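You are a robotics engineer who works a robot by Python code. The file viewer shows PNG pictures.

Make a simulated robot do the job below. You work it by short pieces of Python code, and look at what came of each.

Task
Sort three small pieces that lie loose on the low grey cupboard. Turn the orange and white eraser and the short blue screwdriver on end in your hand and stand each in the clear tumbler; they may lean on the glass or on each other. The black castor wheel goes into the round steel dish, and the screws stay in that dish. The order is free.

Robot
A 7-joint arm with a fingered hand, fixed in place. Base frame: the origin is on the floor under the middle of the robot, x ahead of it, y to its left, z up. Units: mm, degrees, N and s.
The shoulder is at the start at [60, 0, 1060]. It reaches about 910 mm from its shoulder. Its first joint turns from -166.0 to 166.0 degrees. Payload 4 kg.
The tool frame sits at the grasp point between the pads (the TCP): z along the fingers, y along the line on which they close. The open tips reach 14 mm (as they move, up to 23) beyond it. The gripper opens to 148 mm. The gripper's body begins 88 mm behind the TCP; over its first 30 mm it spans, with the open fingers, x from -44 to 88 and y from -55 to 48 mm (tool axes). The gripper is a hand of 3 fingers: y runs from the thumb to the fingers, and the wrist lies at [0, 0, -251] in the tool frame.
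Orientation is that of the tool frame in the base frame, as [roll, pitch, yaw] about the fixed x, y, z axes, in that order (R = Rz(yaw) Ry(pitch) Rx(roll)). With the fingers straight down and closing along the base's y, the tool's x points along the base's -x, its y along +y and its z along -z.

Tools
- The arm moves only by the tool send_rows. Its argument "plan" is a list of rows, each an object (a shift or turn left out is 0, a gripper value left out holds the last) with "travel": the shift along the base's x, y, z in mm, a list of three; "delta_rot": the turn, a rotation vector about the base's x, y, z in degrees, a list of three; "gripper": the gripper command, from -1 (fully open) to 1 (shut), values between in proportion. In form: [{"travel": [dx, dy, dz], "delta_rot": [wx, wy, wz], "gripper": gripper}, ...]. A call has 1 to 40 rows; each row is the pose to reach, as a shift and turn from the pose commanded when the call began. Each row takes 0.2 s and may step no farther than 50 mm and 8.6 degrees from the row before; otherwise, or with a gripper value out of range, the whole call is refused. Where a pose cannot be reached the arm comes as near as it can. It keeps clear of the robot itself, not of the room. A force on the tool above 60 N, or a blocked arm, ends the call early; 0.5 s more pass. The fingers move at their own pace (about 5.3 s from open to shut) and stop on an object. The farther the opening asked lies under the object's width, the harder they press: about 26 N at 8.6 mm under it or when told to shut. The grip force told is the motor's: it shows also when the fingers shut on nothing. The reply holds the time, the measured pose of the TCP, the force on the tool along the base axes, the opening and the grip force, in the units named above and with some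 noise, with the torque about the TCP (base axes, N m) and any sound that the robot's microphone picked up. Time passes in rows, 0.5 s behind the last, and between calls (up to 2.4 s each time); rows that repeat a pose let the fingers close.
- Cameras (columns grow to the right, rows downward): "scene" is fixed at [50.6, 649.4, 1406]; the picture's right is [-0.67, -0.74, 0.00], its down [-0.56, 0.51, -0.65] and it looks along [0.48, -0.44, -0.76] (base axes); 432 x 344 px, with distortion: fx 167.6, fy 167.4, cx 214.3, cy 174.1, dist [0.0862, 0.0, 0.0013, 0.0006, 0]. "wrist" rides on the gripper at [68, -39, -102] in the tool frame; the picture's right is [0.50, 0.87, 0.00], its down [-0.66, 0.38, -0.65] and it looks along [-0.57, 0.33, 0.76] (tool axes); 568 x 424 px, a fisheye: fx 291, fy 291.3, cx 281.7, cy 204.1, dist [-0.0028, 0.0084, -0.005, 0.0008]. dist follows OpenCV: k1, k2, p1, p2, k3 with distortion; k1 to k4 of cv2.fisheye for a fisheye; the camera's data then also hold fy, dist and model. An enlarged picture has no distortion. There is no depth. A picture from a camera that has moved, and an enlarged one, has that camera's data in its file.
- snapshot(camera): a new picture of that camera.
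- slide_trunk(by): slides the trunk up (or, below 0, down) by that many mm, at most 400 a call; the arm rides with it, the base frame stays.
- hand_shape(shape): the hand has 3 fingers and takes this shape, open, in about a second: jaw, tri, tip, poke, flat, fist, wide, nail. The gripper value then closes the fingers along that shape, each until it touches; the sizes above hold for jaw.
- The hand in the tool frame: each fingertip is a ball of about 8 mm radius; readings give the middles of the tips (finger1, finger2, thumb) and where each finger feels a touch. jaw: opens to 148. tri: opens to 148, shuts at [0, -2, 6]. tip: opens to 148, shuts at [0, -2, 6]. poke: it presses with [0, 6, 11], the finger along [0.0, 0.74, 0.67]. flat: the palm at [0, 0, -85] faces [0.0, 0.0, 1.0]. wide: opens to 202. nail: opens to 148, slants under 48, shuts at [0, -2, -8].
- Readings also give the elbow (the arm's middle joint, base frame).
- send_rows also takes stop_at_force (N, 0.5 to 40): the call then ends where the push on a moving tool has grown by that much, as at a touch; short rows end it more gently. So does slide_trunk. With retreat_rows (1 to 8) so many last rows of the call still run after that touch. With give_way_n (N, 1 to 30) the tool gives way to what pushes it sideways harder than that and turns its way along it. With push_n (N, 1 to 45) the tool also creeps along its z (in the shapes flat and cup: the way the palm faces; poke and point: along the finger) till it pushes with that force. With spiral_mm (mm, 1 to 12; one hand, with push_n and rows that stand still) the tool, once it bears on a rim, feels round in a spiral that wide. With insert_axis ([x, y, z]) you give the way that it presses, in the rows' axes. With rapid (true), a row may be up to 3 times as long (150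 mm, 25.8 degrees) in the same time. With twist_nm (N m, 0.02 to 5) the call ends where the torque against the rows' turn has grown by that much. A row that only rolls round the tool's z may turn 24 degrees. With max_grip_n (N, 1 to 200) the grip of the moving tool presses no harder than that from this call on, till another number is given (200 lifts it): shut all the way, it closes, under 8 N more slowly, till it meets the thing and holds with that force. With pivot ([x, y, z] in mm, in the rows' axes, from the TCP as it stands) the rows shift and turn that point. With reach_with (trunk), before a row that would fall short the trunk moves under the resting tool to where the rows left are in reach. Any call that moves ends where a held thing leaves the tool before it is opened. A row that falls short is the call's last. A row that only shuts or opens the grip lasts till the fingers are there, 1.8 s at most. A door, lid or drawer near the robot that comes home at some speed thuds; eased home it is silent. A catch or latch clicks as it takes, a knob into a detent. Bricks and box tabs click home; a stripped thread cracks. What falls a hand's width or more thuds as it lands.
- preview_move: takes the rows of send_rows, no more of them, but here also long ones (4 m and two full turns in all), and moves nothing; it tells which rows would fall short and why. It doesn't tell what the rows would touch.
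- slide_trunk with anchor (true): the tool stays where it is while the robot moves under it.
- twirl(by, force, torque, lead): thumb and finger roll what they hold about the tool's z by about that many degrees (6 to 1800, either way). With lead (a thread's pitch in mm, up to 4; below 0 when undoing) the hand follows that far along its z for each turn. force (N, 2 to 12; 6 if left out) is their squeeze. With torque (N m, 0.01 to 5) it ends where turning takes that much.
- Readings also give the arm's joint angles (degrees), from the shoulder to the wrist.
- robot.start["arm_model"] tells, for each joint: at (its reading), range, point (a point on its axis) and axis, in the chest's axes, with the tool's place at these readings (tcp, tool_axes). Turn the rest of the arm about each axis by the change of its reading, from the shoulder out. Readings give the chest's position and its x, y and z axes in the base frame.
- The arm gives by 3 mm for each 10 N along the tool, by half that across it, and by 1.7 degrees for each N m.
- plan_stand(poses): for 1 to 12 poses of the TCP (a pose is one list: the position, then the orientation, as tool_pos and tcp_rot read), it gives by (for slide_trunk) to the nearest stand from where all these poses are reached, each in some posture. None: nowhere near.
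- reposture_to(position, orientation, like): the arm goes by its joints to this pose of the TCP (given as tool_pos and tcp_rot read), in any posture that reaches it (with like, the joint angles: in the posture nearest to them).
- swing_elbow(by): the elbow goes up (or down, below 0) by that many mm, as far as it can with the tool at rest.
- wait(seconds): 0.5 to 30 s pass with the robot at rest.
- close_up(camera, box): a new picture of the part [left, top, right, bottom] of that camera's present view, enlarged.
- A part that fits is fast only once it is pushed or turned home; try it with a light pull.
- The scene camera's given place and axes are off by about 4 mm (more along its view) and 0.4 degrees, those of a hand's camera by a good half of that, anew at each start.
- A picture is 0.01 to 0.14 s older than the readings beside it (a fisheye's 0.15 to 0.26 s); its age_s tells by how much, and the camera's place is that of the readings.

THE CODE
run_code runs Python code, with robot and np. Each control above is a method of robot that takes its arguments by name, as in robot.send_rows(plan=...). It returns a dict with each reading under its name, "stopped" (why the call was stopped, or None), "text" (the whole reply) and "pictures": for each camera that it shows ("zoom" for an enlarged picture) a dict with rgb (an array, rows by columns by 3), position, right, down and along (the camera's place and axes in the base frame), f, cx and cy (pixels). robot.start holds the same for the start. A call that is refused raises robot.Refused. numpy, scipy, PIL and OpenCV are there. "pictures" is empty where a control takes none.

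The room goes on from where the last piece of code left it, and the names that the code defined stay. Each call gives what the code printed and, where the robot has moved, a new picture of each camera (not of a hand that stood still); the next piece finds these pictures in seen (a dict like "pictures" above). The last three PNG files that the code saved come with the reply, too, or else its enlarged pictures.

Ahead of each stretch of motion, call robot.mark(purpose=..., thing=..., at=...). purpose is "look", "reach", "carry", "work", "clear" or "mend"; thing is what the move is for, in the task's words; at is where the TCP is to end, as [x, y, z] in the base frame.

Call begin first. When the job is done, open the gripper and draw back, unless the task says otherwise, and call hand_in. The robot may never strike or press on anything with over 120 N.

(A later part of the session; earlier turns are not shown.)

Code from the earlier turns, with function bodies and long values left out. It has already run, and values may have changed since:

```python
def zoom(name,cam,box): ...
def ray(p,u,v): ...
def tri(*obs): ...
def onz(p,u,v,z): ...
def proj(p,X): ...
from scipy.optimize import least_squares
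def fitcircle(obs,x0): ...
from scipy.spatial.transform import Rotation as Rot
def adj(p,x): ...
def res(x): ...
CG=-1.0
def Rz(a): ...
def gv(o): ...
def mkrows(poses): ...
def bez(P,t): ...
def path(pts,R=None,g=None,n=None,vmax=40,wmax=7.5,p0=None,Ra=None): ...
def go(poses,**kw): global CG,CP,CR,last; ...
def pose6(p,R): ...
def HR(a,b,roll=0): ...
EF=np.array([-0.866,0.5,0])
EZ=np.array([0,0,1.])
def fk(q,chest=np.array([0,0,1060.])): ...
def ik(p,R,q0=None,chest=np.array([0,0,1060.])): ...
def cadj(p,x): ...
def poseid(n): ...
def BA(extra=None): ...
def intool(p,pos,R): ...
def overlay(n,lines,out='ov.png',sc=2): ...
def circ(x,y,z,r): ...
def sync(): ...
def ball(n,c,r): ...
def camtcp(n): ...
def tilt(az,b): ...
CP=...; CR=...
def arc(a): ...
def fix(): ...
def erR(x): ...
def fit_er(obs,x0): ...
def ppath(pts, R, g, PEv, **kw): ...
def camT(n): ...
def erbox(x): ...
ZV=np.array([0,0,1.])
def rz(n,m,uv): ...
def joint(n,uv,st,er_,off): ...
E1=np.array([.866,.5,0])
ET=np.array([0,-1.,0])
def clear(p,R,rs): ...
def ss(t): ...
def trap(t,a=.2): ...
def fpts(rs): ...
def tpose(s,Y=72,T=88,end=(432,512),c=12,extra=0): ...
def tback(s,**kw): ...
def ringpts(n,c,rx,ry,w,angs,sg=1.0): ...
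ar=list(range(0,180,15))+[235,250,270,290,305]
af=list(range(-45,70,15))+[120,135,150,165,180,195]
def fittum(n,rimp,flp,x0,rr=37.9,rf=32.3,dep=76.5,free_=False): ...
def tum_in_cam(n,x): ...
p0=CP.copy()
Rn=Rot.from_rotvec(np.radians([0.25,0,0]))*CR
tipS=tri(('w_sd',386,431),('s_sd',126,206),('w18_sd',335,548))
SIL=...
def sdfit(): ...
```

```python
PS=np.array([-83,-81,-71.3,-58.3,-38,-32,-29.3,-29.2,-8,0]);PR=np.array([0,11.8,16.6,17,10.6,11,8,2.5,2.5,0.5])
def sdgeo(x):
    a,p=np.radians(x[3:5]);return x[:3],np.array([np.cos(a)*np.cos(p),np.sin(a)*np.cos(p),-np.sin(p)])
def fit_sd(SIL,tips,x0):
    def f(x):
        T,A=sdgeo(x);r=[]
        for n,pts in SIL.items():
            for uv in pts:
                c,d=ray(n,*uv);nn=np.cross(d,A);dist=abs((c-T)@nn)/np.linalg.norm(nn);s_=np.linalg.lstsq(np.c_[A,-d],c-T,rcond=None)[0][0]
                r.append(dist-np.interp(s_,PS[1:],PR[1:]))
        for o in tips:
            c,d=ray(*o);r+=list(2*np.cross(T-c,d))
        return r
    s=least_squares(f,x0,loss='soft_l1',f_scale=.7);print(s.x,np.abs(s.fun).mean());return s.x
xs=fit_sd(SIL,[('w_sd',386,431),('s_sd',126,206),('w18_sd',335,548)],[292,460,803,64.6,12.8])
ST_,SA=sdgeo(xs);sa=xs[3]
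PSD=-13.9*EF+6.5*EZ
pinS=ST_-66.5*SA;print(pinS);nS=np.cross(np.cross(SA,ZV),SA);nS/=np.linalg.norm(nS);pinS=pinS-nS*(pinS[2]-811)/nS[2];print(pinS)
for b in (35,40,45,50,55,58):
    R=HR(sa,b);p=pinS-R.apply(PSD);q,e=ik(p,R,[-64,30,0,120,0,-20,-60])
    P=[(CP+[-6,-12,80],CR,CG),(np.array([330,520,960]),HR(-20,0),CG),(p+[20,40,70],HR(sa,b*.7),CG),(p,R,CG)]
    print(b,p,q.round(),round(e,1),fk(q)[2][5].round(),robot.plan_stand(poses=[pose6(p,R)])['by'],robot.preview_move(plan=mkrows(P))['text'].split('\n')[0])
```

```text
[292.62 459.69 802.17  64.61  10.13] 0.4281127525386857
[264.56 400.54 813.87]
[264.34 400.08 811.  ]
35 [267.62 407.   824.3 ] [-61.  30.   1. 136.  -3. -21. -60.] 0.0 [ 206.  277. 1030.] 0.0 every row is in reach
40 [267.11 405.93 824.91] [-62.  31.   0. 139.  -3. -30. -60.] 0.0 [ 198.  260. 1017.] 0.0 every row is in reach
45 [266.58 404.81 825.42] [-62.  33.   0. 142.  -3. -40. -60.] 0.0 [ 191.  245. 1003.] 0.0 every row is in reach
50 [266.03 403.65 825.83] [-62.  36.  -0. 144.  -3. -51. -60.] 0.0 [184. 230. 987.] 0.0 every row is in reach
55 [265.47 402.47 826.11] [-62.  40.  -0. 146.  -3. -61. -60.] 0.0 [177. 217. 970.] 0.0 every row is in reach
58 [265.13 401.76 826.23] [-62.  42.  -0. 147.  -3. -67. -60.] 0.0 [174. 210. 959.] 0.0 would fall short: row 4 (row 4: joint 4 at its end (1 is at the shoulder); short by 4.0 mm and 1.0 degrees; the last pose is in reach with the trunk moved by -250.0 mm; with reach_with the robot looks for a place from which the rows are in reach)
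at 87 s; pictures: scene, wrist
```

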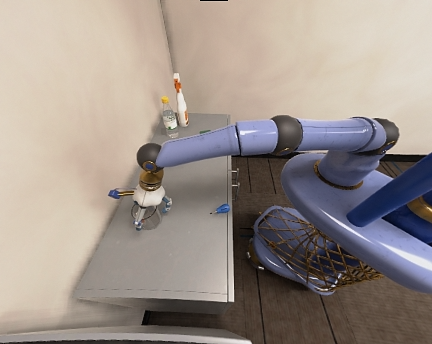

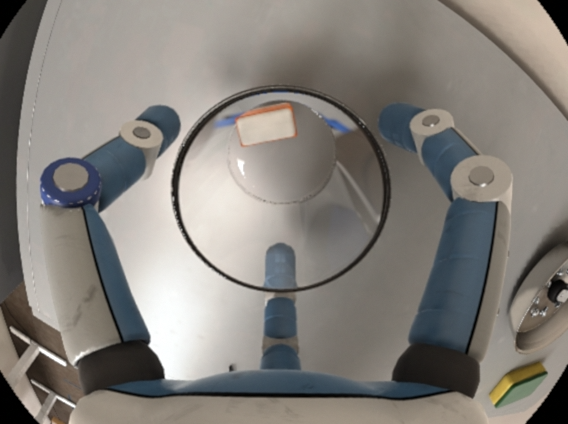

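```python
def HR3(a,b): return HR(a,b)*Rz(120)
TC=np.array([418.3,638.8,0])
pe=CP+np.array([-5,-11,78])
P1=path([CP+[-1,-3,45],pe],HR(-110,-22),gv(98),n=8)
print([clear(p,R,[56.5]*3).min().round(1) for p,R,_ in P1])
assert min(clear(p,R,[56.5]*3).min() for p,R,_ in P1)>5
PSD=-14.2*E1+6.5*EZ
Rs=HR3(sa,52);gs=pinS-Rs.apply(PSD)
P2=path([pe+[-50,-90,30],gs+[10,20,110],gs+[0,0,30]],Rs,gv(50),n=18,p0=pe,Ra=P1[-1][1])
P2=[(p,R,gv(98) if i<3 else g) for i,(p,R,g) in enumerate(P2)]
print(len(P2),[min(clear(p,R,[r_]*3).min() for r_ in(56,45,33)).round() for p,R,_ in P2[:8]])
t=robot.preview_move(plan=mkrows(P1+P2))['text'];print(t);assert 'every row' in t
robot.mark(purpose='clear',thing='clear tumbler',at=[float(a) for a in pe])
r=go(P1)
robot.mark(purpose='reach',thing='short blue screwdriver',at=[float(a) for a in gs])
r=go(P2);ST32=last
zoom('w32','wrist',[170,60,394,284]);zoom('s32','scene',[197,188,257,236]);zoom('s32_tu','scene',[118,194,168,234])
```

```text
[np.float64(9.9), np.float64(9.0), np.float64(8.2), np.float64(12.3), np.float64(14.2), np.float64(19.8), np.float64(25.1), np.float64(27.1)]
18 [np.float64(24.0), np.float64(28.0), np.float64(36.0), np.float64(48.0), np.float64(58.0), np.float64(67.0), np.float64(81.0), np.float64(95.0)]
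every row is in reach
fingertips at the last pose, as now bent (base frame): [[283.0, 438.0, 897.0], [304.0, 369.0, 830.0], [216.0, 412.0, 830.0]]
clock: 89.1
tool_pos: [412.5, 622.7, 941.8]
tcp_rot: [-168.9, -19.1, 38.1]
ft_force: [-0.8, -0.2, 0.0]
moment: [0.02, 0.0, 0.02]
opening: 97.0
grip_force: 0.0
shape: jaw
fingertips: [[49.5, 27.8, 6.0], [-48.6, 27.9, 5.2], [-0.5, -57.3, 6.2]]
joint angles: [-70.1, 59.1, -28.8, 46.7, 33.6, 58.4, 96.0]
elbow: [181.1, 281.0, 1206.4]
joints allow a turn about the tool's z of: [80.0, -290.0]
trunk travel left (down, up): [-494.0, 96.0]
chest position: [0.6, 1.1, 1060.8]
chest axes: [[1.0, 0.0, 0.0], [0.0, 1.0, -0.0003], [0.0, 0.0003, 1.0]]
stopped: None cmd [411.89 625.62 943.55]
clock: 93.0
tool_pos: [266.9, 403.8, 855.3]
tcp_rot: [147.3, -42.8, 107.6]
ft_force: [-0.1, -0.2, -0.3]
moment: [0.01, 0.01, 0.01]
opening: 49.0
grip_force: 0.1
shape: jaw
fingertips: [[28.7, 17.1, 6.3], [-27.2, 16.4, 5.9], [0.2, -33.0, 4.9]]
joint angles: [-46.4, 31.5, 16.1, 146.6, 2.6, -48.9, 49.0]
elbow: [195.7, 155.3, 1329.4]
joints allow a turn about the tool's z of: [230.0, -240.0]
trunk travel left (down, up): [-494.0, 96.0]
chest position: [0.7, 1.0, 1060.8]
chest axes: [[1.0, 0.0, -0.0001], [0.0, 1.0, -0.0002], [0.0001, 0.0002, 1.0]]
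stopped: None cmd [265.89 403.35 856.19]
w32 (568, 568, 3) {'position': array([183.7, 382.7, 948.6]), 'right': array([0.68, 0.27, 0.68]), 'down': array([ 0.27, -0.96,  0.11]), 'along': array([ 0.68,  0.11, -0.72]), 'f': 638.9, 'cx': 283.0, 'cy': 371.7, 'age_s': 0.178}
s32 (343, 432, 3) {'position': array([  50.6,  649.4, 1406. ]), 'right': array([-0.67, -0.74,  0.  ]), 'down': array([-0.56,  0.51, -0.65]), 'along': array([ 0.48, -0.44, -0.76]), 'f': 1212.4, 'cx': 125.1, 'cy': -99.6, 'age_s': 0.04}
s32_tu (343, 432, 3) {'position': array([  50.6,  649.4, 1406. ]), 'right': array([-0.67, -0.74,  0.  ]), 'down': array([-0.56,  0.51, -0.65]), 'along': array([ 0.48, -0.44, -0.76]), 'f': 1453.3, 'cx': 819.8, 'cy': -167.7, 'age_s': 0.04}
at 93 s; pictures: scene, wrist, w32.png, s32.png, s32_tu.png
```

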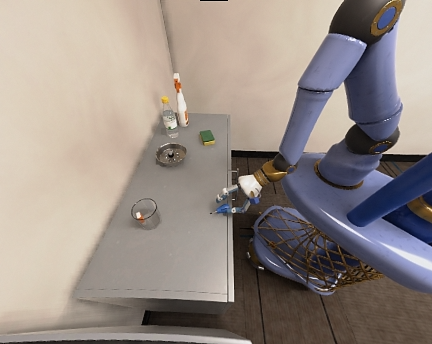

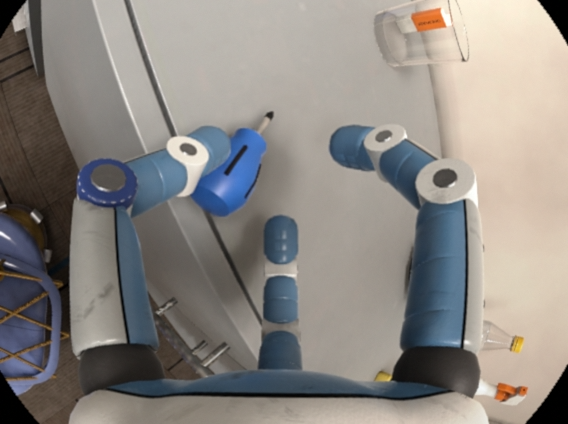

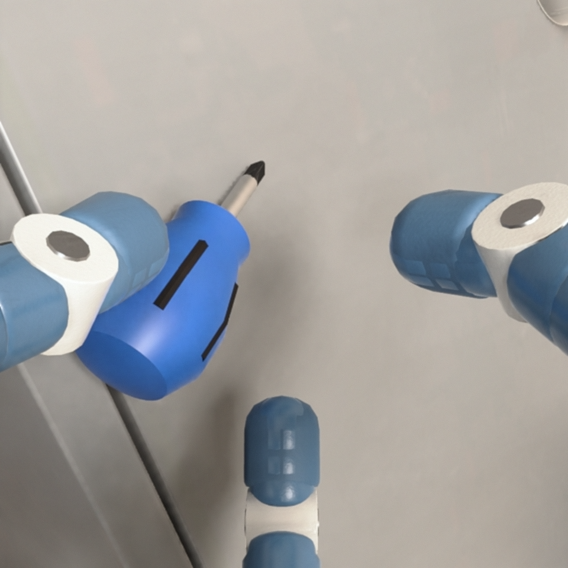

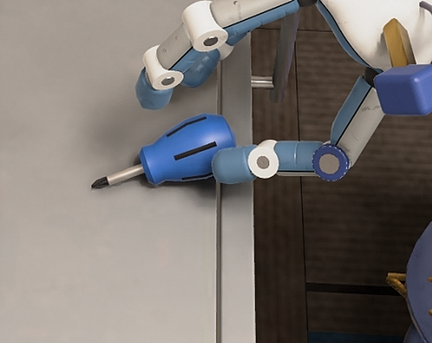

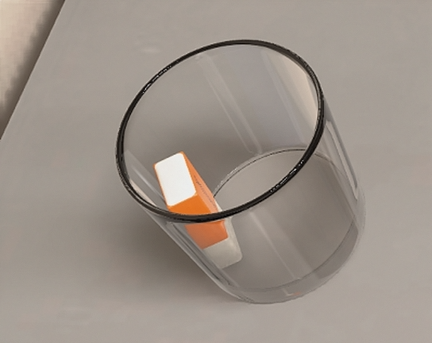

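```python
zoom('w32_tu','wrist',[365,0,480,90])
fix()
print('tip',tri(('w32',264,162),('s32',91,188)),tri(('w32',264,162),('s32',91,188),('w_sd',386,431),('w18_sd',335,548)))
SIL2={'w32':[(250,245),(239,264),(184,203),(172,220),(197,374),(165,397),(245,173),(258,182),(221,205),(236,215)],'s_sd':SIL['s_sd']}
xs2=fit_sd(SIL2,[('w32',264,162),('s_sd',126,206)],xs)
xs3=fit_sd({**SIL,**SIL2},[('w32',264,162),('s_sd',126,206),('w_sd',386,431),('w18_sd',335,548)],xs)
ST_,SA=sdgeo(xs2);SL=np.cross(ZV,SA);SL/=np.linalg.norm(SL);nS=np.cross(SA,SL)
def sdc(X): d=np.array(X)-ST_;return np.array([d@SA,d@SL,d@nS])
bt=tri(('w32',122,239),('s32',230,166));b1=tri(('w32',437,241),('s32',154,90));b2=tri(('w32',282,434),('s32',192,72))
for nm,b,e in(('th',bt,ET),('f1',b1,E1),('f2',b2,EF)): print(nm,b,sdc(b[0]),'cmd',CP+CR.apply(34.5*e+6*EZ),sdc(CP+CR.apply(34.5*e+6*EZ)))
print(ST_-58.3*SA,camtcp('w32')[0])
def sdlines(x):
    T,A=sdgeo(x);a=np.cross(A,[.3,.2,1]);a/=np.linalg.norm(a);b=np.cross(A,a);th=np.linspace(0,2*np.pi,37)
    return [T+s_*A+r_*(np.outer(np.cos(th),a)+np.outer(np.sin(th),b)) for s_,r_ in zip(PS[1:],PR[1:])]
overlay('w32',sdlines(xs2));overlay('s32',sdlines(xs2),out='ov2.png')
```

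```text
w32_tu (568, 568, 3) {'position': array([183.7, 382.7, 948.6]), 'right': array([0.68, 0.27, 0.68]), 'down': array([ 0.27, -0.96,  0.11]), 'along': array([ 0.68,  0.11, -0.72]), 'f': 789.2, 'cx': -245.6, 'cy': 870.0, 'age_s': 0.178}
tip (array([292.32, 459.47, 801.54]), [0.2, 0.2]) (array([293.12, 460.06, 800.71]), [0.2, 1.0, 0.1, 1.1])
[292.47 459.44 801.54  63.34  13.4 ] 0.3520889910312524
[292.59 459.63 801.77  64.44  11.08] 0.46224916337722033
th (array([238.64, 409.91, 839.17]), [0.0, 0.0]) [-75.27  25.88  20.75] cmd [236.37 410.84 838.9 ] [-75.4   28.33  20.45]
f1 (array([280.56, 425.52, 878.35]), [0.7, 0.7]) [-52.48  -4.57  66.46] cmd [277.02 426.81 879.68] [-53.21  -0.83  67.66]
f2 (array([293.72, 383.94, 837.43]), [0.4, 0.4]) [-73.41 -34.99  19.41] cmd [290.36 385.22 838.9 ] [-74.11 -31.41  20.76]
[267.03 408.76 815.05] [268.78 404.03 855.34]
at 93 s; pictures: w32_tu.png, ov.png, ov2.png
```

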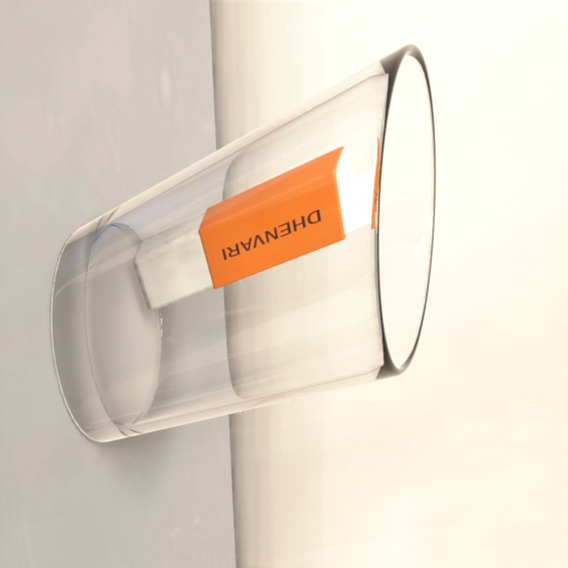

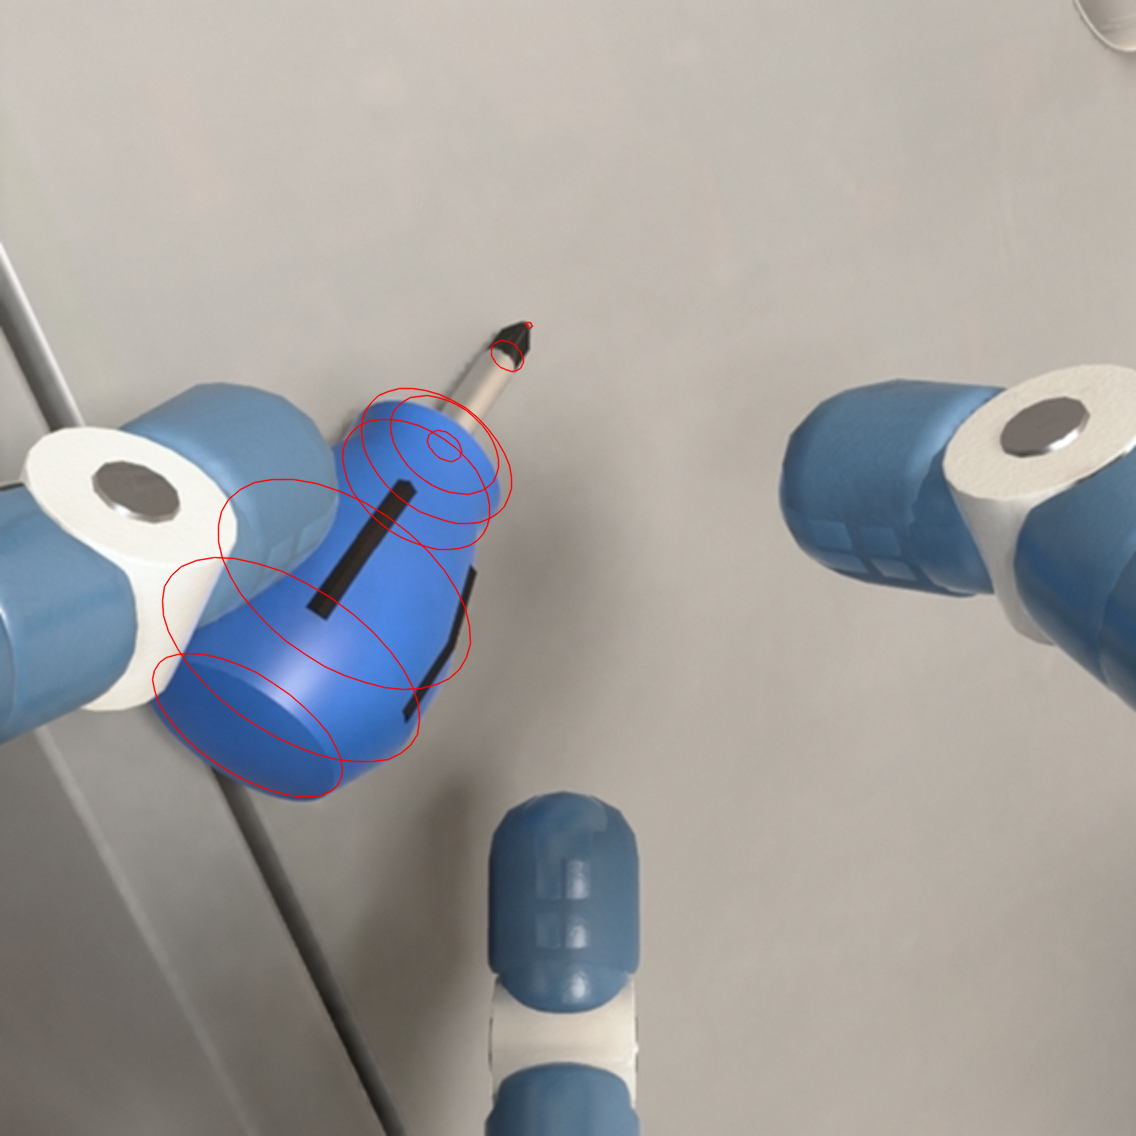

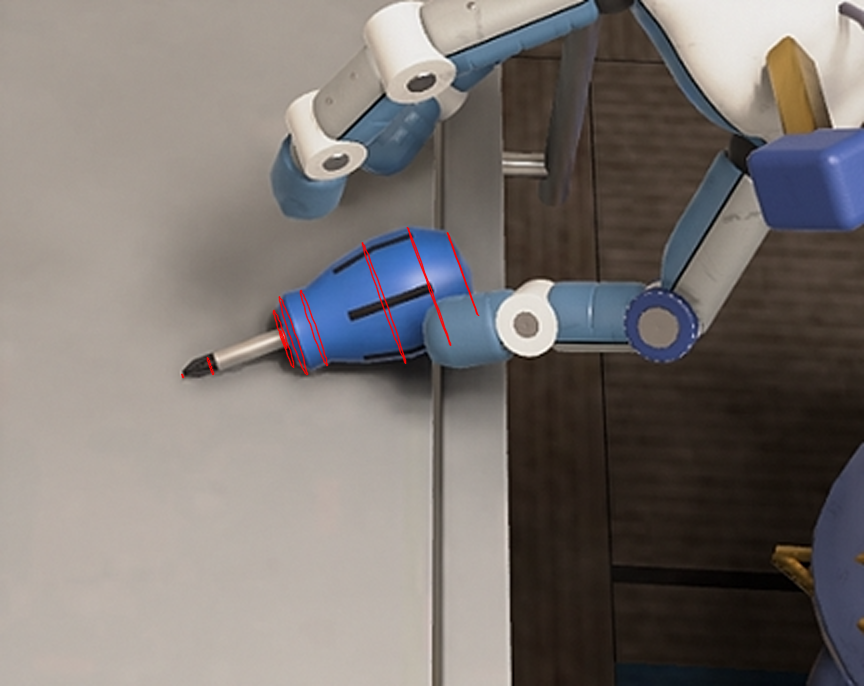

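```python
p0=CP.copy();SH=SA*[1,1,0]/np.linalg.norm(SA[:2]);d=2.8*SL-0.5*SH
dz=[1.5,5.5,10.5,15.5,20,23.5,26,27.5,28.5,29.2]
P=[(p0+d*min(1,k/10)-k*ZV,CR,gv(50) if k<20 else gv(44)) for k in dz]
print(robot.preview_move(plan=mkrows(P))['text'])
Rkeep=CR
r=go(P,stop_at_force=2)
if r['stopped']: CR=Rkeep;CP=np.r_[(p0+d)[:2],CP[2]]
zoom('w33','wrist',[190,90,374,274]);zoom('s33','scene',[201,192,247,229])
```

```text
every row is in reach
fingertips at the last pose, as now bent (base frame): [[275.0, 426.0, 849.0], [287.0, 386.0, 810.0], [235.0, 410.0, 810.0]]
clock: 95.5
tool_pos: [264.2, 402.5, 826.8]
tcp_rot: [147.3, -42.8, 107.5]
ft_force: [0.1, 0.1, -0.2]
moment: [0.01, 0.03, -0.04]
opening: 42.8
grip_force: 0.1
shape: jaw
fingertips: [[26.4, 15.2, 6.4], [-25.6, 14.5, 6.0], [0.0, -29.9, 5.7]]
joint angles: [-47.3, 38.4, 15.4, 145.4, 2.6, -54.5, 47.9]
elbow: [214.2, 178.5, 1301.0]
joints allow a turn about the tool's z of: [230.0, -220.0]
trunk travel left (down, up): [-494.0, 96.0]
chest position: [0.7, 1.0, 1060.8]
chest axes: [[1.0, 0.0, 0.0], [0.0, 1.0, -0.0002], [0.0, 0.0002, 1.0]]
stopped: None cmd [263.16 404.16 826.99]
w33 (568, 568, 3) {'position': array([180.6, 383.6, 920.3]), 'right': array([0.68, 0.27, 0.68]), 'down': array([ 0.27, -0.96,  0.11]), 'along': array([ 0.68,  0.11, -0.72]), 'f': 820.8, 'cx': 282.9, 'cy': 355.9, 'age_s': 0.164}
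s33 (343, 432, 3) {'position': array([  50.6,  649.4, 1406. ]), 'right': array([-0.67, -0.74,  0.  ]), 'down': array([-0.56,  0.51, -0.65]), 'along': array([ 0.48, -0.44, -0.76]), 'f': 1572.4, 'cx': 125.5, 'cy': -167.4, 'age_s': 0.026}
at 96 s; pictures: scene, wrist, w33.png, s33.png
```

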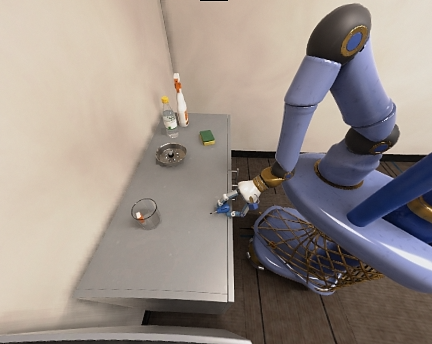

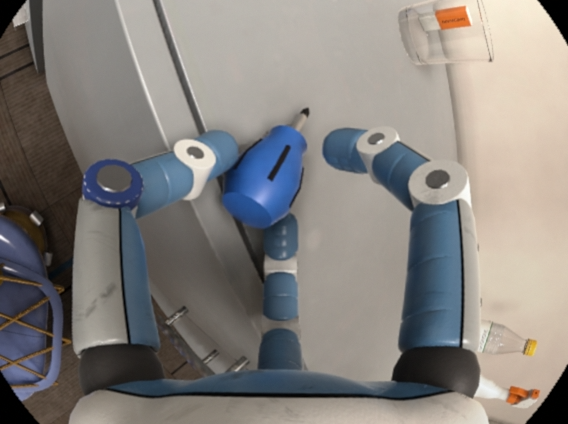

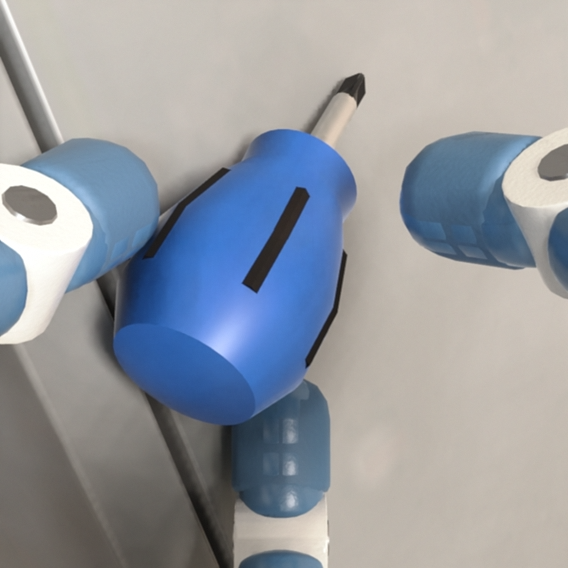

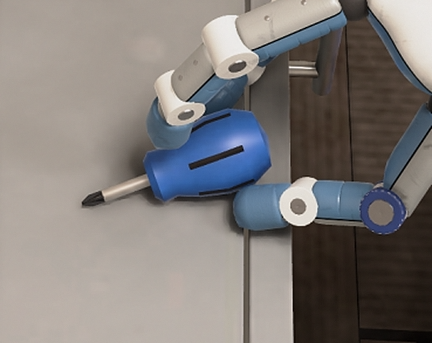

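```python
r=go([(CP+1.0*SH,CR,1.0)]*7,max_grip_n=4);ST34=last
zoom('w34','wrist',[190,90,374,274]);zoom('s34','scene',[201,192,247,229])
```

```text
clock: 98.3
tool_pos: [265.1, 404.5, 825.5]
tcp_rot: [147.3, -42.8, 107.5]
ft_force: [-0.3, 0.4, 0.3]
mean force: [0.04, 0.05, 0.35]
moment: [-0.01, -0.04, 0.03]
opening: 30.3
grip_force: 3.2
shape: jaw
fingertips: [[11.6, 6.8, 6.4], [-22.0, 12.9, 6.1], [0.0, -26.4, 5.3]]
touch: [[6.3, 3.8, 8.6], [-17.1, 10.4, 4.3], [0.0, -20.1, 5.1]]
joint angles: [-47.3, 38.5, 15.4, 145.2, 2.6, -54.3, 47.8]
elbow: [216.8, 178.4, 1304.0]
joints allow a turn about the tool's z of: [230.0, -220.0]
trunk travel left (down, up): [-494.0, 96.0]
chest position: [0.6, 1.0, 1060.8]
chest axes: [[1.0, 0.0, 0.0], [0.0, 1.0, -0.0002], [0.0, 0.0002, 1.0]]
stopped: None cmd [263.61 405.05 826.99]
w34 (568, 568, 3) {'position': array([179.9, 383.6, 919.3]), 'right': array([0.68, 0.27, 0.68]), 'down': array([ 0.27, -0.96,  0.11]), 'along': array([ 0.68,  0.11, -0.72]), 'f': 820.8, 'cx': 282.9, 'cy': 355.9, 'age_s': 0.174}
s34 (343, 432, 3) {'position': array([  50.6,  649.4, 1406. ]), 'right': array([-0.67, -0.74,  0.  ]), 'down': array([-0.56,  0.51, -0.65]), 'along': array([ 0.48, -0.44, -0.76]), 'f': 1572.4, 'cx': 125.5, 'cy': -167.4, 'age_s': 0.036}
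at 98 s; pictures: scene, wrist, w34.png, s34.png
```

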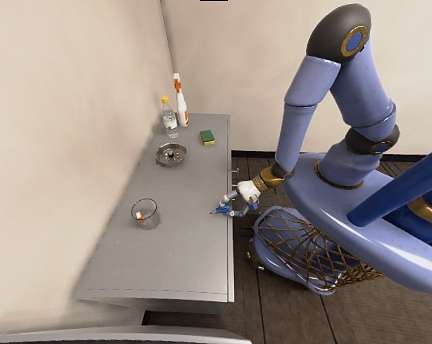

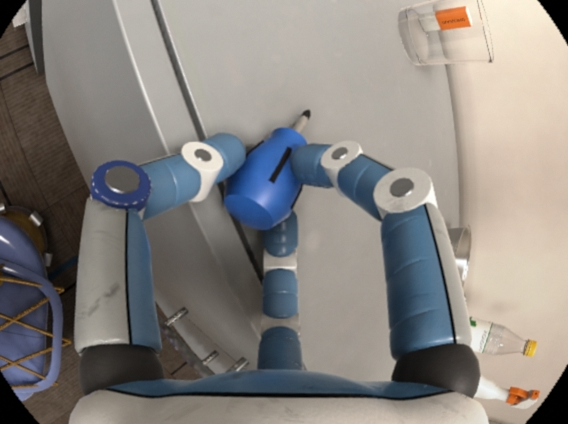

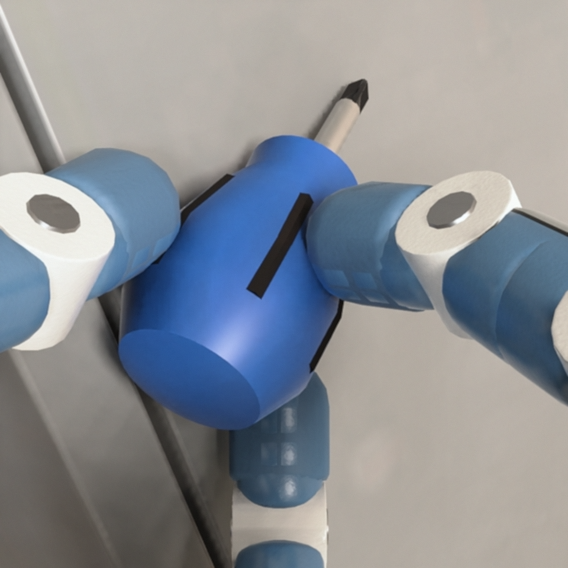

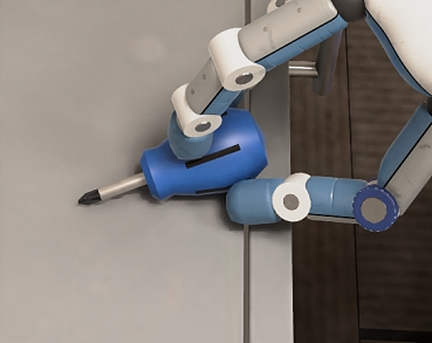

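```python
robot.mark(purpose='carry',thing='short blue screwdriver',at=[414,620,912])
p0=CP.copy()
P=path([p0+[2,3,16],p0+[40,55,26]],HR3(sa+5,46),1.0,n=8)
assert 'every row' in robot.preview_move(plan=mkrows(P))['text']
r=go(P);ST35=last
zoom('w35','wrist',[190,90,374,274]);zoom('s35','scene',[184,193,230,230])
```

```text
clock: 100.3
tool_pos: [303.3, 458.5, 853.6]
tcp_rot: [152.6, -38.5, 109.1]
ft_force: [0.4, 0.4, -0.8]
moment: [0.02, 0.0, -0.01]
opening: 30.2
grip_force: 2.9
shape: jaw
fingertips: [[11.6, 6.8, 6.4], [-22.0, 12.9, 6.1], [0.0, -26.4, 5.3]]
touch: [[7.4, 4.1, 7.2], [-17.5, 10.6, 4.3], [0.4, -19.6, 4.8]]
joint angles: [-42.8, 33.5, 17.2, 130.4, -4.3, -27.5, 48.7]
elbow: [212.1, 155.3, 1320.2]
joints allow a turn about the tool's z of: [240.0, -260.0]
trunk travel left (down, up): [-494.0, 96.0]
chest position: [0.6, 1.1, 1060.8]
chest axes: [[1.0, 0.0, 0.0], [0.0, 1.0, -0.0003], [0.0, 0.0003, 1.0]]
stopped: None cmd [303.61 460.05 852.99]
w35 (568, 568, 3) {'position': array([225.4, 440.6, 952.1]), 'right': array([0.68, 0.39, 0.62]), 'down': array([ 0.35, -0.92,  0.18]), 'along': array([ 0.64,  0.1 , -0.76]), 'f': 820.8, 'cx': 282.9, 'cy': 355.9, 'age_s': 0.171}
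s35 (343, 432, 3) {'position': array([  50.6,  649.4, 1406. ]), 'right': array([-0.67, -0.74,  0.  ]), 'down': array([-0.56,  0.51, -0.65]), 'along': array([ 0.48, -0.44, -0.76]), 'f': 1572.4, 'cx': 284.1, 'cy': -176.6, 'age_s': 0.033}
at 100 s; pictures: scene, wrist, w35.png, s35.png
```

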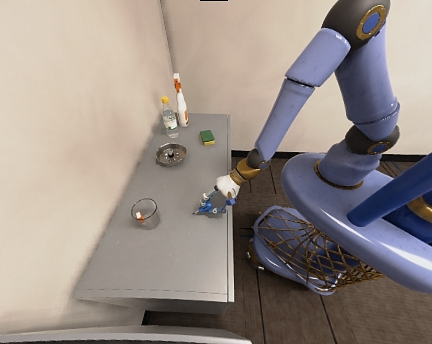

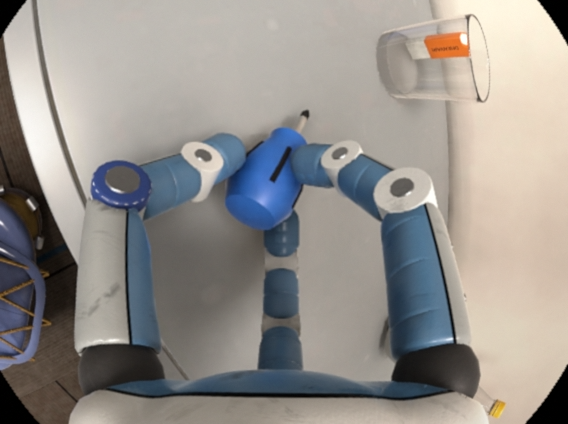

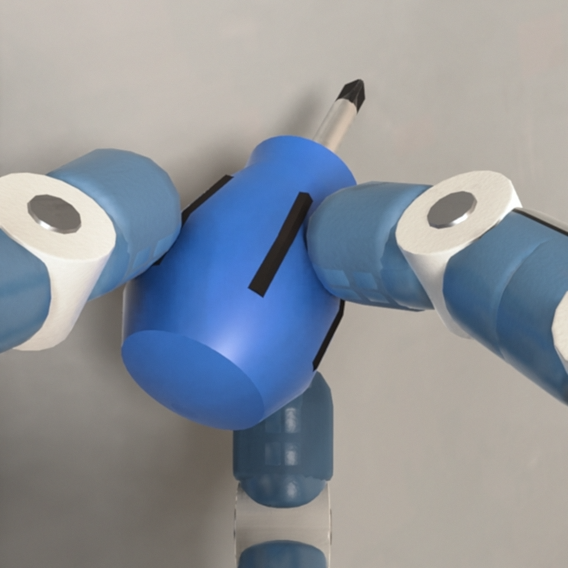

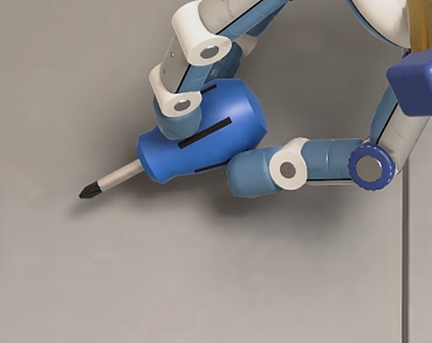

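```python
fix()
PR[3]=15.8
S35={'w35':[(356,178),(262,140),(250,160),(123,290),(122,350),(310,380),(262,423),(338,100),(357,113),(313,140),(334,152)],
     's35':[(138,136),(156,182),(166,179),(152,128),(218,79),(240,80),(266,125),(97,180),(103,190),(136,160),(141,171)]}
x35=fit_sd(S35,[('w35',361,79),('s35',79,197)],[322,510,822,69,20])
T,A=sdgeo(x35);pc_,Rc_=camtcp('w35');Tt=Rc_.inv().apply(T-pc_);At=Rc_.inv().apply(A);print(Tt,At,np.degrees(np.arccos(At[2])),At@E1,At@np.cross(EZ,E1))
bs=[tri(('w35',127,203),('s35',252,175)),tri(('w35',365,243),('s35',177,117))];print(bs,[Rc_.inv().apply(b[0]-pc_) for b in bs])
print(fitcircle([('s32_tu',[(118,150),(135,100),(180,60),(240,41),(295,58),(320,100),(310,150),(270,192),(210,216),(160,211),(128,185)]),('w31_b',[tuple(a) for a in ringpts('w31_b',(282,263),167,160,9,ar,2.5)])],[419,639,892,38])[0])
TC=np.array([419.2,638.8,0]);RIMZ=892.0
UE=np.array([np.cos(np.radians(79)),np.sin(np.radians(79)),0]);VE=np.cross(ZV,UE)
def sdpose(lean,utip,roll,ztip):
    a=np.sin(np.radians(lean))*UE-np.cos(np.radians(lean))*ZV
    R=Rot.align_vectors([a,-UE],[At,E1],weights=[1000,1])[0];R=Rot.from_rotvec(-a*np.radians(roll))*R
    return TC+utip*UE+ztip*ZV-R.apply(Tt),R
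for lean,ut in((4,0),(8,2),(12,3),(15,3),(20,10)):
    for roll in(-90,-75,-60,-45,-20,0):
        zs=[]
        for rs in((13.4,25.5,26.4),(28.5,)*3):
            z=900
            while clear(*sdpose(lean,ut,roll,z),rs).min()>2.5: z-=1
            zs.append(z+1-814.5)
        p,R=sdpose(lean,ut,roll,850);q,e=ik(p,R,[-60,60,0,50,0,40,-60]);p,R=sdpose(lean,ut,roll,905);q2,e2=ik(p,R,q)
        print(lean,ut,roll,'drop',zs,'j4',q[3].round(),round(e,1),q2[3].round(),round(e2,1),'turn',np.degrees((R*CR.inv()).magnitude()).round())
```

```text
[327.   514.68 821.88  68.92  19.03] 0.8682564488780299
[14.9  10.71 64.38] [0.36 0.22 0.91] 24.87907531058086 0.42061124578924725 0.008407888318584014
[(array([279.95, 462.64, 841.8 ]), [0.0, 0.0]), (array([312.3 , 473.29, 857.45]), [0.0, 0.0])] [array([  1.  , -27.06,   3.55]), array([10.33,  8.96,  8.07])]
[419.75 638.51 891.85  38.14]
4 0 -90 drop [31.5, 42.5] j4 13.0 20.7 13.0 27.4 turn 114.0
4 0 -75 drop [32.5, 43.5] j4 21.0 0.0 13.0 5.4 turn 126.0
4 0 -60 drop [32.5, 44.5] j4 46.0 0.0 39.0 0.0 turn 138.0
4 0 -45 drop [33.5, 44.5] j4 56.0 0.0 51.0 0.0 turn 150.0
4 0 -20 drop [34.5, 45.5] j4 62.0 0.0 58.0 0.0 turn 171.0
4 0 0 drop [34.5, 45.5] j4 59.0 0.0 55.0 0.0 turn 172.0
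8 2 -90 drop [31.5, 43.5] j4 13.0 6.7 13.0 13.5 turn 112.0
8 2 -75 drop [33.5, 44.5] j4 41.0 0.0 34.0 0.0 turn 124.0
8 2 -60 drop [34.5, 45.5] j4 55.0 0.0 51.0 0.0 turn 137.0
8 2 -45 drop [36.5, 46.5] j4 64.0 0.0 60.0 0.0 turn 149.0
8 2 -20 drop [37.5, 47.5] j4 69.0 0.0 66.0 0.0 turn 170.0
8 2 0 drop [37.5, 48.5] j4 66.0 0.0 63.0 0.0 turn 173.0
12 3 -90 drop [32.5, 43.5] j4 33.0 0.0 21.0 0.0 turn 110.0
12 3 -75 drop [35.5, 45.5] j4 52.0 0.0 48.0 0.0 turn 123.0
12 3 -60 drop [37.5, 47.5] j4 63.0 0.0 60.0 0.0 turn 135.0
12 3 -45 drop [38.5, 48.5] j4 71.0 0.0 68.0 0.0 turn 148.0
12 3 -20 drop [40.5, 50.5] j4 75.0 0.0 73.0 0.0 turn 170.0
12 3 0 drop [40.5, 50.5] j4 73.0 0.0 70.0 0.0 turn 173.0
15 3 -90 drop [34.5, 44.5] j4 44.0 0.0 38.0 0.0 turn 109.0
15 3 -75 drop [37.5, 47.5] j4 59.0 0.0 55.0 0.0 turn 122.0
15 3 -60 drop [39.5, 48.5] j4 69.0 0.0 66.0 0.0 turn 134.0
15 3 -45 drop [41.5, 50.5] j4 75.0 0.0 73.0 0.0 turn 147.0
15 3 -20 drop [42.5, 51.5] j4 80.0 0.0 77.0 0.0 turn 169.0
15 3 0 drop [43.5, 52.5] j4 77.0 0.0 75.0 0.0 turn 173.0
20 10 -90 drop [36.5, 45.5] j4 54.0 0.0 50.0 0.0 turn 107.0
20 10 -75 drop [38.5, 49.5] j4 66.0 0.0 63.0 0.0 turn 120.0
20 10 -60 drop [41.5, 52.5] j4 75.0 0.0 72.0 0.0 turn 133.0
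20 10 -45 drop [43.5, 54.5] j4 81.0 0.0 79.0 0.0 turn 146.0
20 10 -20 drop [46.5, 57.5] j4 84.0 0.0 82.0 0.0 turn 169.0
20 10 0 drop [46.5, 57.5] j4 82.0 0.0 80.0 0.0 turn 173.0
at 100 s; pictures: none, as the robot has not moved
```

```python
ph,Rp=sdpose(12,3,-82,905);ph=ph+np.array([-1,0.5,0.8])
P=path([CP+[10,15,90],ph+[-25,-45,12],ph],Rp,1.0,n=20,wmax=8)
q=last['joint angles']
for p,R,g in P[::2]:
    q,e=ik(p,R,q);tp_=p+R.apply(Tt);print(q.round(),round(e,1),'tip',np.hypot(*(tp_-TC)[:2]).round(),tp_[2].round(),clear(p,R,(13.4,25.5,26.4)).min().round())
ok=all((np.hypot(*(p+R.apply(Tt)-TC)[:2])>65 or (p+R.apply(Tt))[2]>902) and (p+R.apply(Tt))[2]>815 for p,R,g in P)
t=robot.preview_move(plan=mkrows(P))['text'];print(len(P),t,ok);assert 'every row' in t and ok
r=go(P);ST36=last
zoom('w36','wrist',[150,40,434,324]);zoom('s36','scene',[114,184,174,232])
```

```text
[-43.  33.  17. 130.  -5. -27.  48.] 0.0 tip 155.0 822.0 152.0
[-43.  31.  17. 129.  -6. -22.  47.] 0.0 tip 154.0 831.0 149.0
[-44.  29.  16. 126. -10. -14.  43.] 0.0 tip 149.0 845.0 141.0
[-44.  27.  17. 119. -15.  -2.  39.] 0.0 tip 139.0 863.0 128.0
[-43.  28.  20. 110. -20.  12.  31.] 0.0 tip 122.0 880.0 112.0
[-45.  32.  22.  97. -24.  26.  20.] 0.0 tip 98.0 894.0 89.0
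[-48.  38.  23.  83. -29.  39.   9.] 0.0 tip 72.0 904.0 75.0
[-52.  44.  22.  69. -34.  51.  -3.] 0.0 tip 46.0 908.0 66.0
[-56.  51.  22.  57. -38.  59. -15.] 0.0 tip 24.0 909.0 61.0
[-59.  56.  21.  47. -41.  64. -25.] 0.0 tip 10.0 908.0 59.0
[-61.  59.  21.  41. -43.  67. -31.] 0.0 tip 3.0 906.0 57.0
[-62.  61.  20.  39. -43.  68. -33.] 0.0 tip 3.0 906.0 57.0
23 every row is in reach
fingertips at the last pose, as now bent (base frame): [[396.0, 630.0, 958.0], [421.0, 648.0, 974.0], [419.0, 604.0, 965.0]] True
clock: 105.2
tool_pos: [406.0, 627.8, 968.7]
tcp_rot: [-176.9, 28.6, -154.9]
ft_force: [-0.5, 0.8, 0.9]
moment: [-0.03, 0.01, 0.02]
opening: 30.9
grip_force: 3.1
shape: jaw
fingertips: [[11.6, 6.8, 6.4], [-22.0, 12.5, 5.1], [0.0, -26.4, 5.3]]
touch: [[6.9, 4.0, 6.4], [-16.2, 9.3, 3.4], [-0.2, -20.2, 3.7]]
joint angles: [-60.9, 60.1, 22.5, 40.1, -45.3, 67.7, -32.2]
elbow: [198.9, 273.5, 1197.7]
joints allow a turn about the tool's z of: [210.0, -140.0]
trunk travel left (down, up): [-494.0, 96.0]
chest position: [0.7, 1.2, 1060.8]
chest axes: [[1.0, 0.0, -0.0001], [0.0, 1.0, -0.0004], [0.0001, 0.0004, 1.0]]
stopped: None cmd [405.63 628.13 969.9 ]
w36 (568, 568, 3) {'position': array([ 322.6,  550.4, 1027. ]), 'right': array([-0.74,  0.61, -0.28]), 'down': array([0.07, 0.49, 0.87]), 'along': array([ 0.66,  0.63, -0.41]), 'f': 469.3, 'cx': 258.9, 'cy': 336.1, 'age_s': 0.189}
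s36 (343, 432, 3) {'position': array([  50.6,  649.4, 1406. ]), 'right': array([-0.67, -0.74,  0.  ]), 'down': array([-0.56,  0.51, -0.65]), 'along': array([ 0.48, -0.44, -0.76]), 'f': 1212.2, 'cx': 712.3, 'cy': -69.5, 'age_s': 0.051}
at 105 s; pictures: scene, wrist, w36.png, s36.png
```

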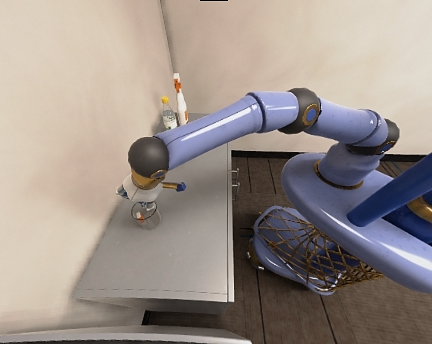

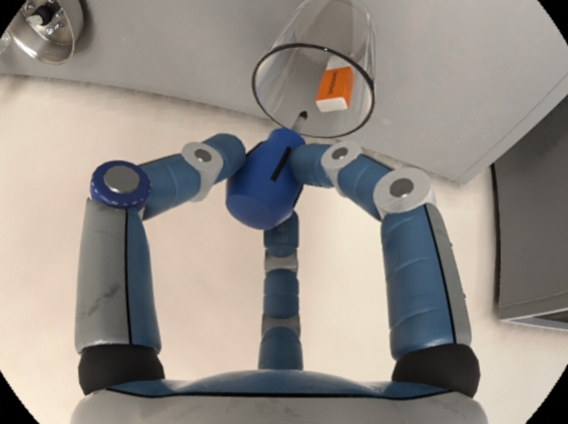

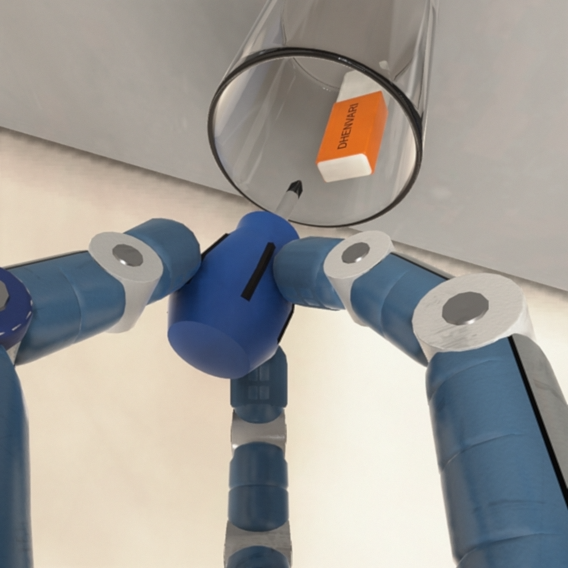

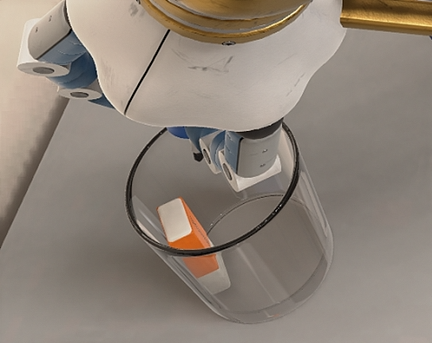

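```python
zoom('w36_b','wrist',[190,90,374,274]);zoom('s36_b','scene',[128,198,164,227])
fix()
rim=fitcircle([('w36',[(211,125),(222,88),(255,60),(300,52),(350,62),(395,92),(418,135),(410,185),(375,216),(330,226),(245,195),(220,162)]),('s36',[(129,195),(140,232),(170,250),(210,251),(260,228),(292,190),(296,155)])],[419,639,892,38]);print(rim)
tp_=tri(('w36',299,180),('s36',199,162));c=np.r_[rim[0][:2],0];print(tp_,(tp_[0]-c)@UE,(tp_[0]-c)@VE)
pc_,Rc_=camtcp('w36');t2=pc_+Rc_.apply(Tt);print(t2,(t2-c)@UE,(t2-c)@VE,Rc_.apply(At)@UE,Rc_.apply(At)@VE)
for o in [(('w36',317,162),('s36',182,198)),(('w36',365,152),('s36',192,233)),(('w36',373,173),('s36',168,243))]:
    X=tri(*o);print(X,(X[0]-c)@UE,(X[0]-c)@VE)
```

```text
w36_b (568, 568, 3) {'position': array([ 322.6,  550.4, 1027. ]), 'right': array([-0.74,  0.61, -0.28]), 'down': array([0.07, 0.49, 0.87]), 'along': array([ 0.66,  0.63, -0.41]), 'f': 820.8, 'cx': 282.9, 'cy': 355.9, 'age_s': 0.189}
s36_b (343, 432, 3) {'position': array([  50.6,  649.4, 1406. ]), 'right': array([-0.67, -0.74,  0.  ]), 'down': array([-0.56,  0.51, -0.65]), 'along': array([ 0.48, -0.44, -0.76]), 'f': 1998.3, 'cx': 1014.1, 'cy': -278.0, 'age_s': 0.051}
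(array([418.52, 637.85, 894.66,  38.54]), array([-0.1, -0.2, -0.3, -0.8, -0.8, -0.5, -0.6, -0.7, -0.5,  0.2,  0.9,
        0.2, -0.9,  0. ,  0.5,  0.9,  1.1,  1.5, -0. ]))
(array([422.14, 639.6 , 904.33]), [0.1, 0.1]) 2.4031733364113235 -3.2151545148234484
[420.04 640.51 903.9 ] 2.89585147414306 -0.9876388525817298 0.20492084367041125 0.0008883027215586024
(array([431.03, 654.22, 875.97]), [0.6, 0.6]) 18.44798118020403 -9.159003391943155
(array([411.57, 659.11, 874.32]), [0.3, 0.3]) 19.536952045512162 10.884423584978254
(array([413.53, 669.81, 875.02]), [0.0, 0.0]) 30.41799343098382 11.001170173366702
at 105 s; pictures: w36_b.png, s36_b.png
```

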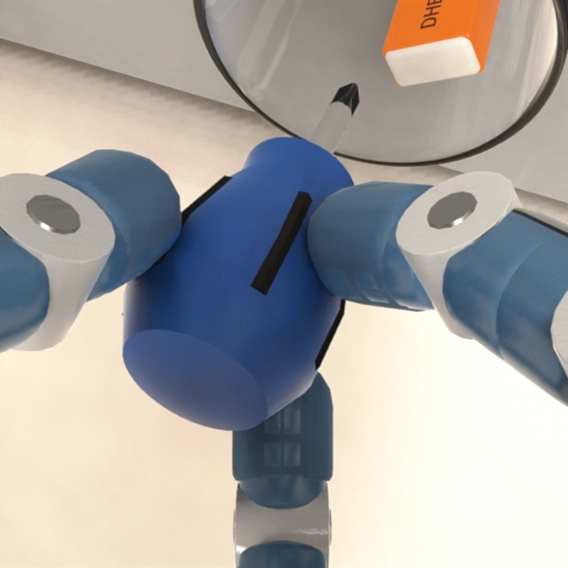

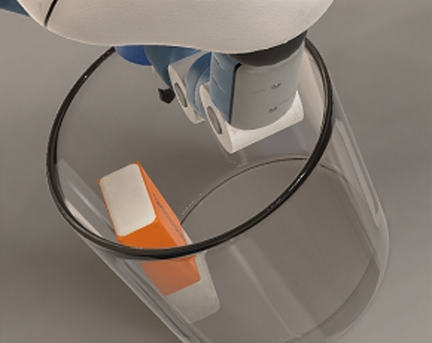

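```python
p0=CP.copy();d=2.4*VE-1.0*UE
TC=np.array([418.8,638.2,0])
for k in (53,54,55): print(k,clear(pc_+d-k*ZV,Rc_,(13.4,25.5,26.4)),clear(pc_+d-(k-12)*ZV,Rc_,(29.5,)*3))
dz=[1.5,5,10,15,20,25,30,35,40,45,48.5,51,52.7,53.7]
P=[(p0+d*min(1,k/15)-k*ZV,CR,1.0) for k in dz]
r=go(P,stop_at_force=2)
zoom('w37','wrist',[170,40,434,304]);zoom('s37','scene',[122,194,172,234])
```

```text
53 [ 4.29 29.53  9.12] [ 6.08 38.32 21.33]
54 [ 3.36 28.82  8.12] [ 5.09 37.46 20.33]
55 [ 2.42 28.12  7.12] [ 4.1  36.6  19.33]
clock: 108.5
tool_pos: [403.3, 627.0, 914.6]
tcp_rot: [-176.9, 28.7, -154.9]
ft_force: [-0.4, -0.6, -0.3]
moment: [0.01, -0.01, 0.0]
opening: 30.9
grip_force: 3.0
shape: jaw
fingertips: [[11.6, 6.8, 6.4], [-22.0, 12.5, 5.1], [0.0, -26.4, 5.3]]
touch: [[7.2, 3.7, 7.2], [-16.4, 10.2, 4.6], [-0.1, -19.8, 5.8]]
joint angles: [-60.8, 61.7, 20.7, 46.5, -46.6, 60.9, -27.3]
elbow: [200.5, 277.9, 1191.7]
joints allow a turn about the tool's z of: [210.0, -150.0]
trunk travel left (down, up): [-494.0, 96.0]
chest position: [0.6, 1.0, 1060.8]
chest axes: [[1.0, 0.0, 0.0], [0.0, 1.0, -0.0002], [0.0, 0.0002, 1.0]]
stopped: None cmd [403.09 627.6  916.2 ]
w37 (568, 568, 3) {'position': array([320.4, 549. , 971.8]), 'right': array([-0.74,  0.61, -0.28]), 'down': array([0.07, 0.49, 0.87]), 'along': array([ 0.66,  0.63, -0.41]), 'f': 509.4, 'cx': 232.6, 'cy': 363.4, 'age_s': 0.168}
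s37 (343, 432, 3) {'position': array([  50.6,  649.4, 1406. ]), 'right': array([-0.67, -0.74,  0.  ]), 'down': array([-0.56,  0.51, -0.65]), 'along': array([ 0.48, -0.44, -0.76]), 'f': 1450.5, 'cx': 785.9, 'cy': -167.4, 'age_s': 0.03}
at 109 s; pictures: scene, wrist, w37.png, s37.png
```

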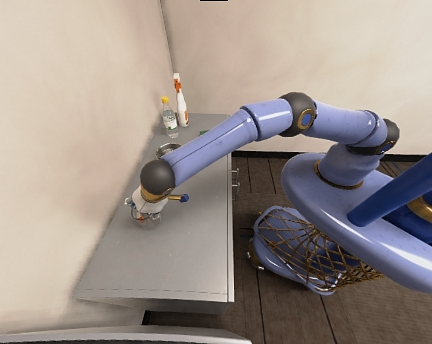

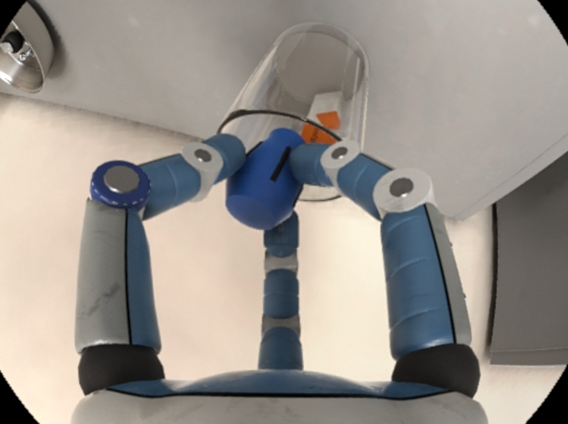

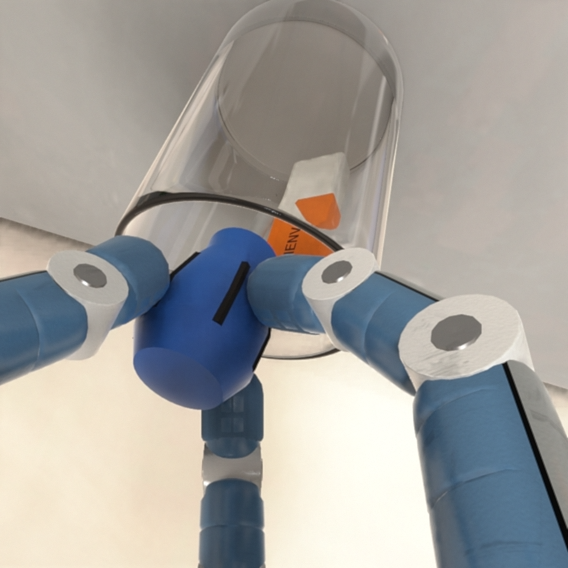

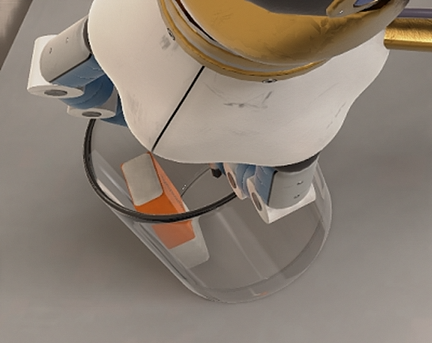

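```python
p0=CP.copy()
robot.mark(purpose='clear',thing='short blue screwdriver',at=[float(a) for a in p0+12*ZV])
P=[(p0+k*ZV,CR,gv(44)) for k in (2.5,5.5,8.3,10.3,11.5,12)]
r=go(P,max_grip_n=1.5)
zoom('w38','wrist',[190,10,414,234]);zoom('s38','scene',[122,194,172,234])
```

```text
clock: 110.0
tool_pos: [402.6, 626.7, 927.1]
tcp_rot: [-177.0, 28.6, -154.9]
ft_force: [-0.3, 0.5, 0.7]
moment: [0.02, 0.0, 0.01]
opening: 44.5
grip_force: 0.1
shape: jaw
fingertips: [[25.9, 15.6, 5.9], [-25.3, 15.2, 5.5], [0.5, -29.6, 6.4]]
joint angles: [-60.7, 61.0, 21.0, 45.8, -46.2, 62.0, -28.1]
elbow: [198.0, 278.0, 1192.2]
joints allow a turn about the tool's z of: [210.0, -150.0]
trunk travel left (down, up): [-494.0, 96.0]
chest position: [0.7, 1.0, 1060.8]
chest axes: [[1.0, 0.0, -0.0001], [0.0, 1.0, -0.0002], [0.0001, 0.0002, 1.0]]
stopped: None cmd [403.09 627.6  928.2 ]
w38 (568, 568, 3) {'position': array([320. , 549.8, 984.2]), 'right': array([-0.74,  0.61, -0.28]), 'down': array([0.07, 0.49, 0.87]), 'along': array([ 0.66,  0.63, -0.41]), 'f': 582.4, 'cx': 225.6, 'cy': 502.2, 'age_s': 0.174}
s38 (343, 432, 3) {'position': array([  50.6,  649.4, 1406. ]), 'right': array([-0.67, -0.74,  0.  ]), 'down': array([-0.56,  0.51, -0.65]), 'along': array([ 0.48, -0.44, -0.76]), 'f': 1450.5, 'cx': 785.9, 'cy': -167.4, 'age_s': 0.036}
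at 110 s; pictures: scene, wrist, w38.png, s38.png
```

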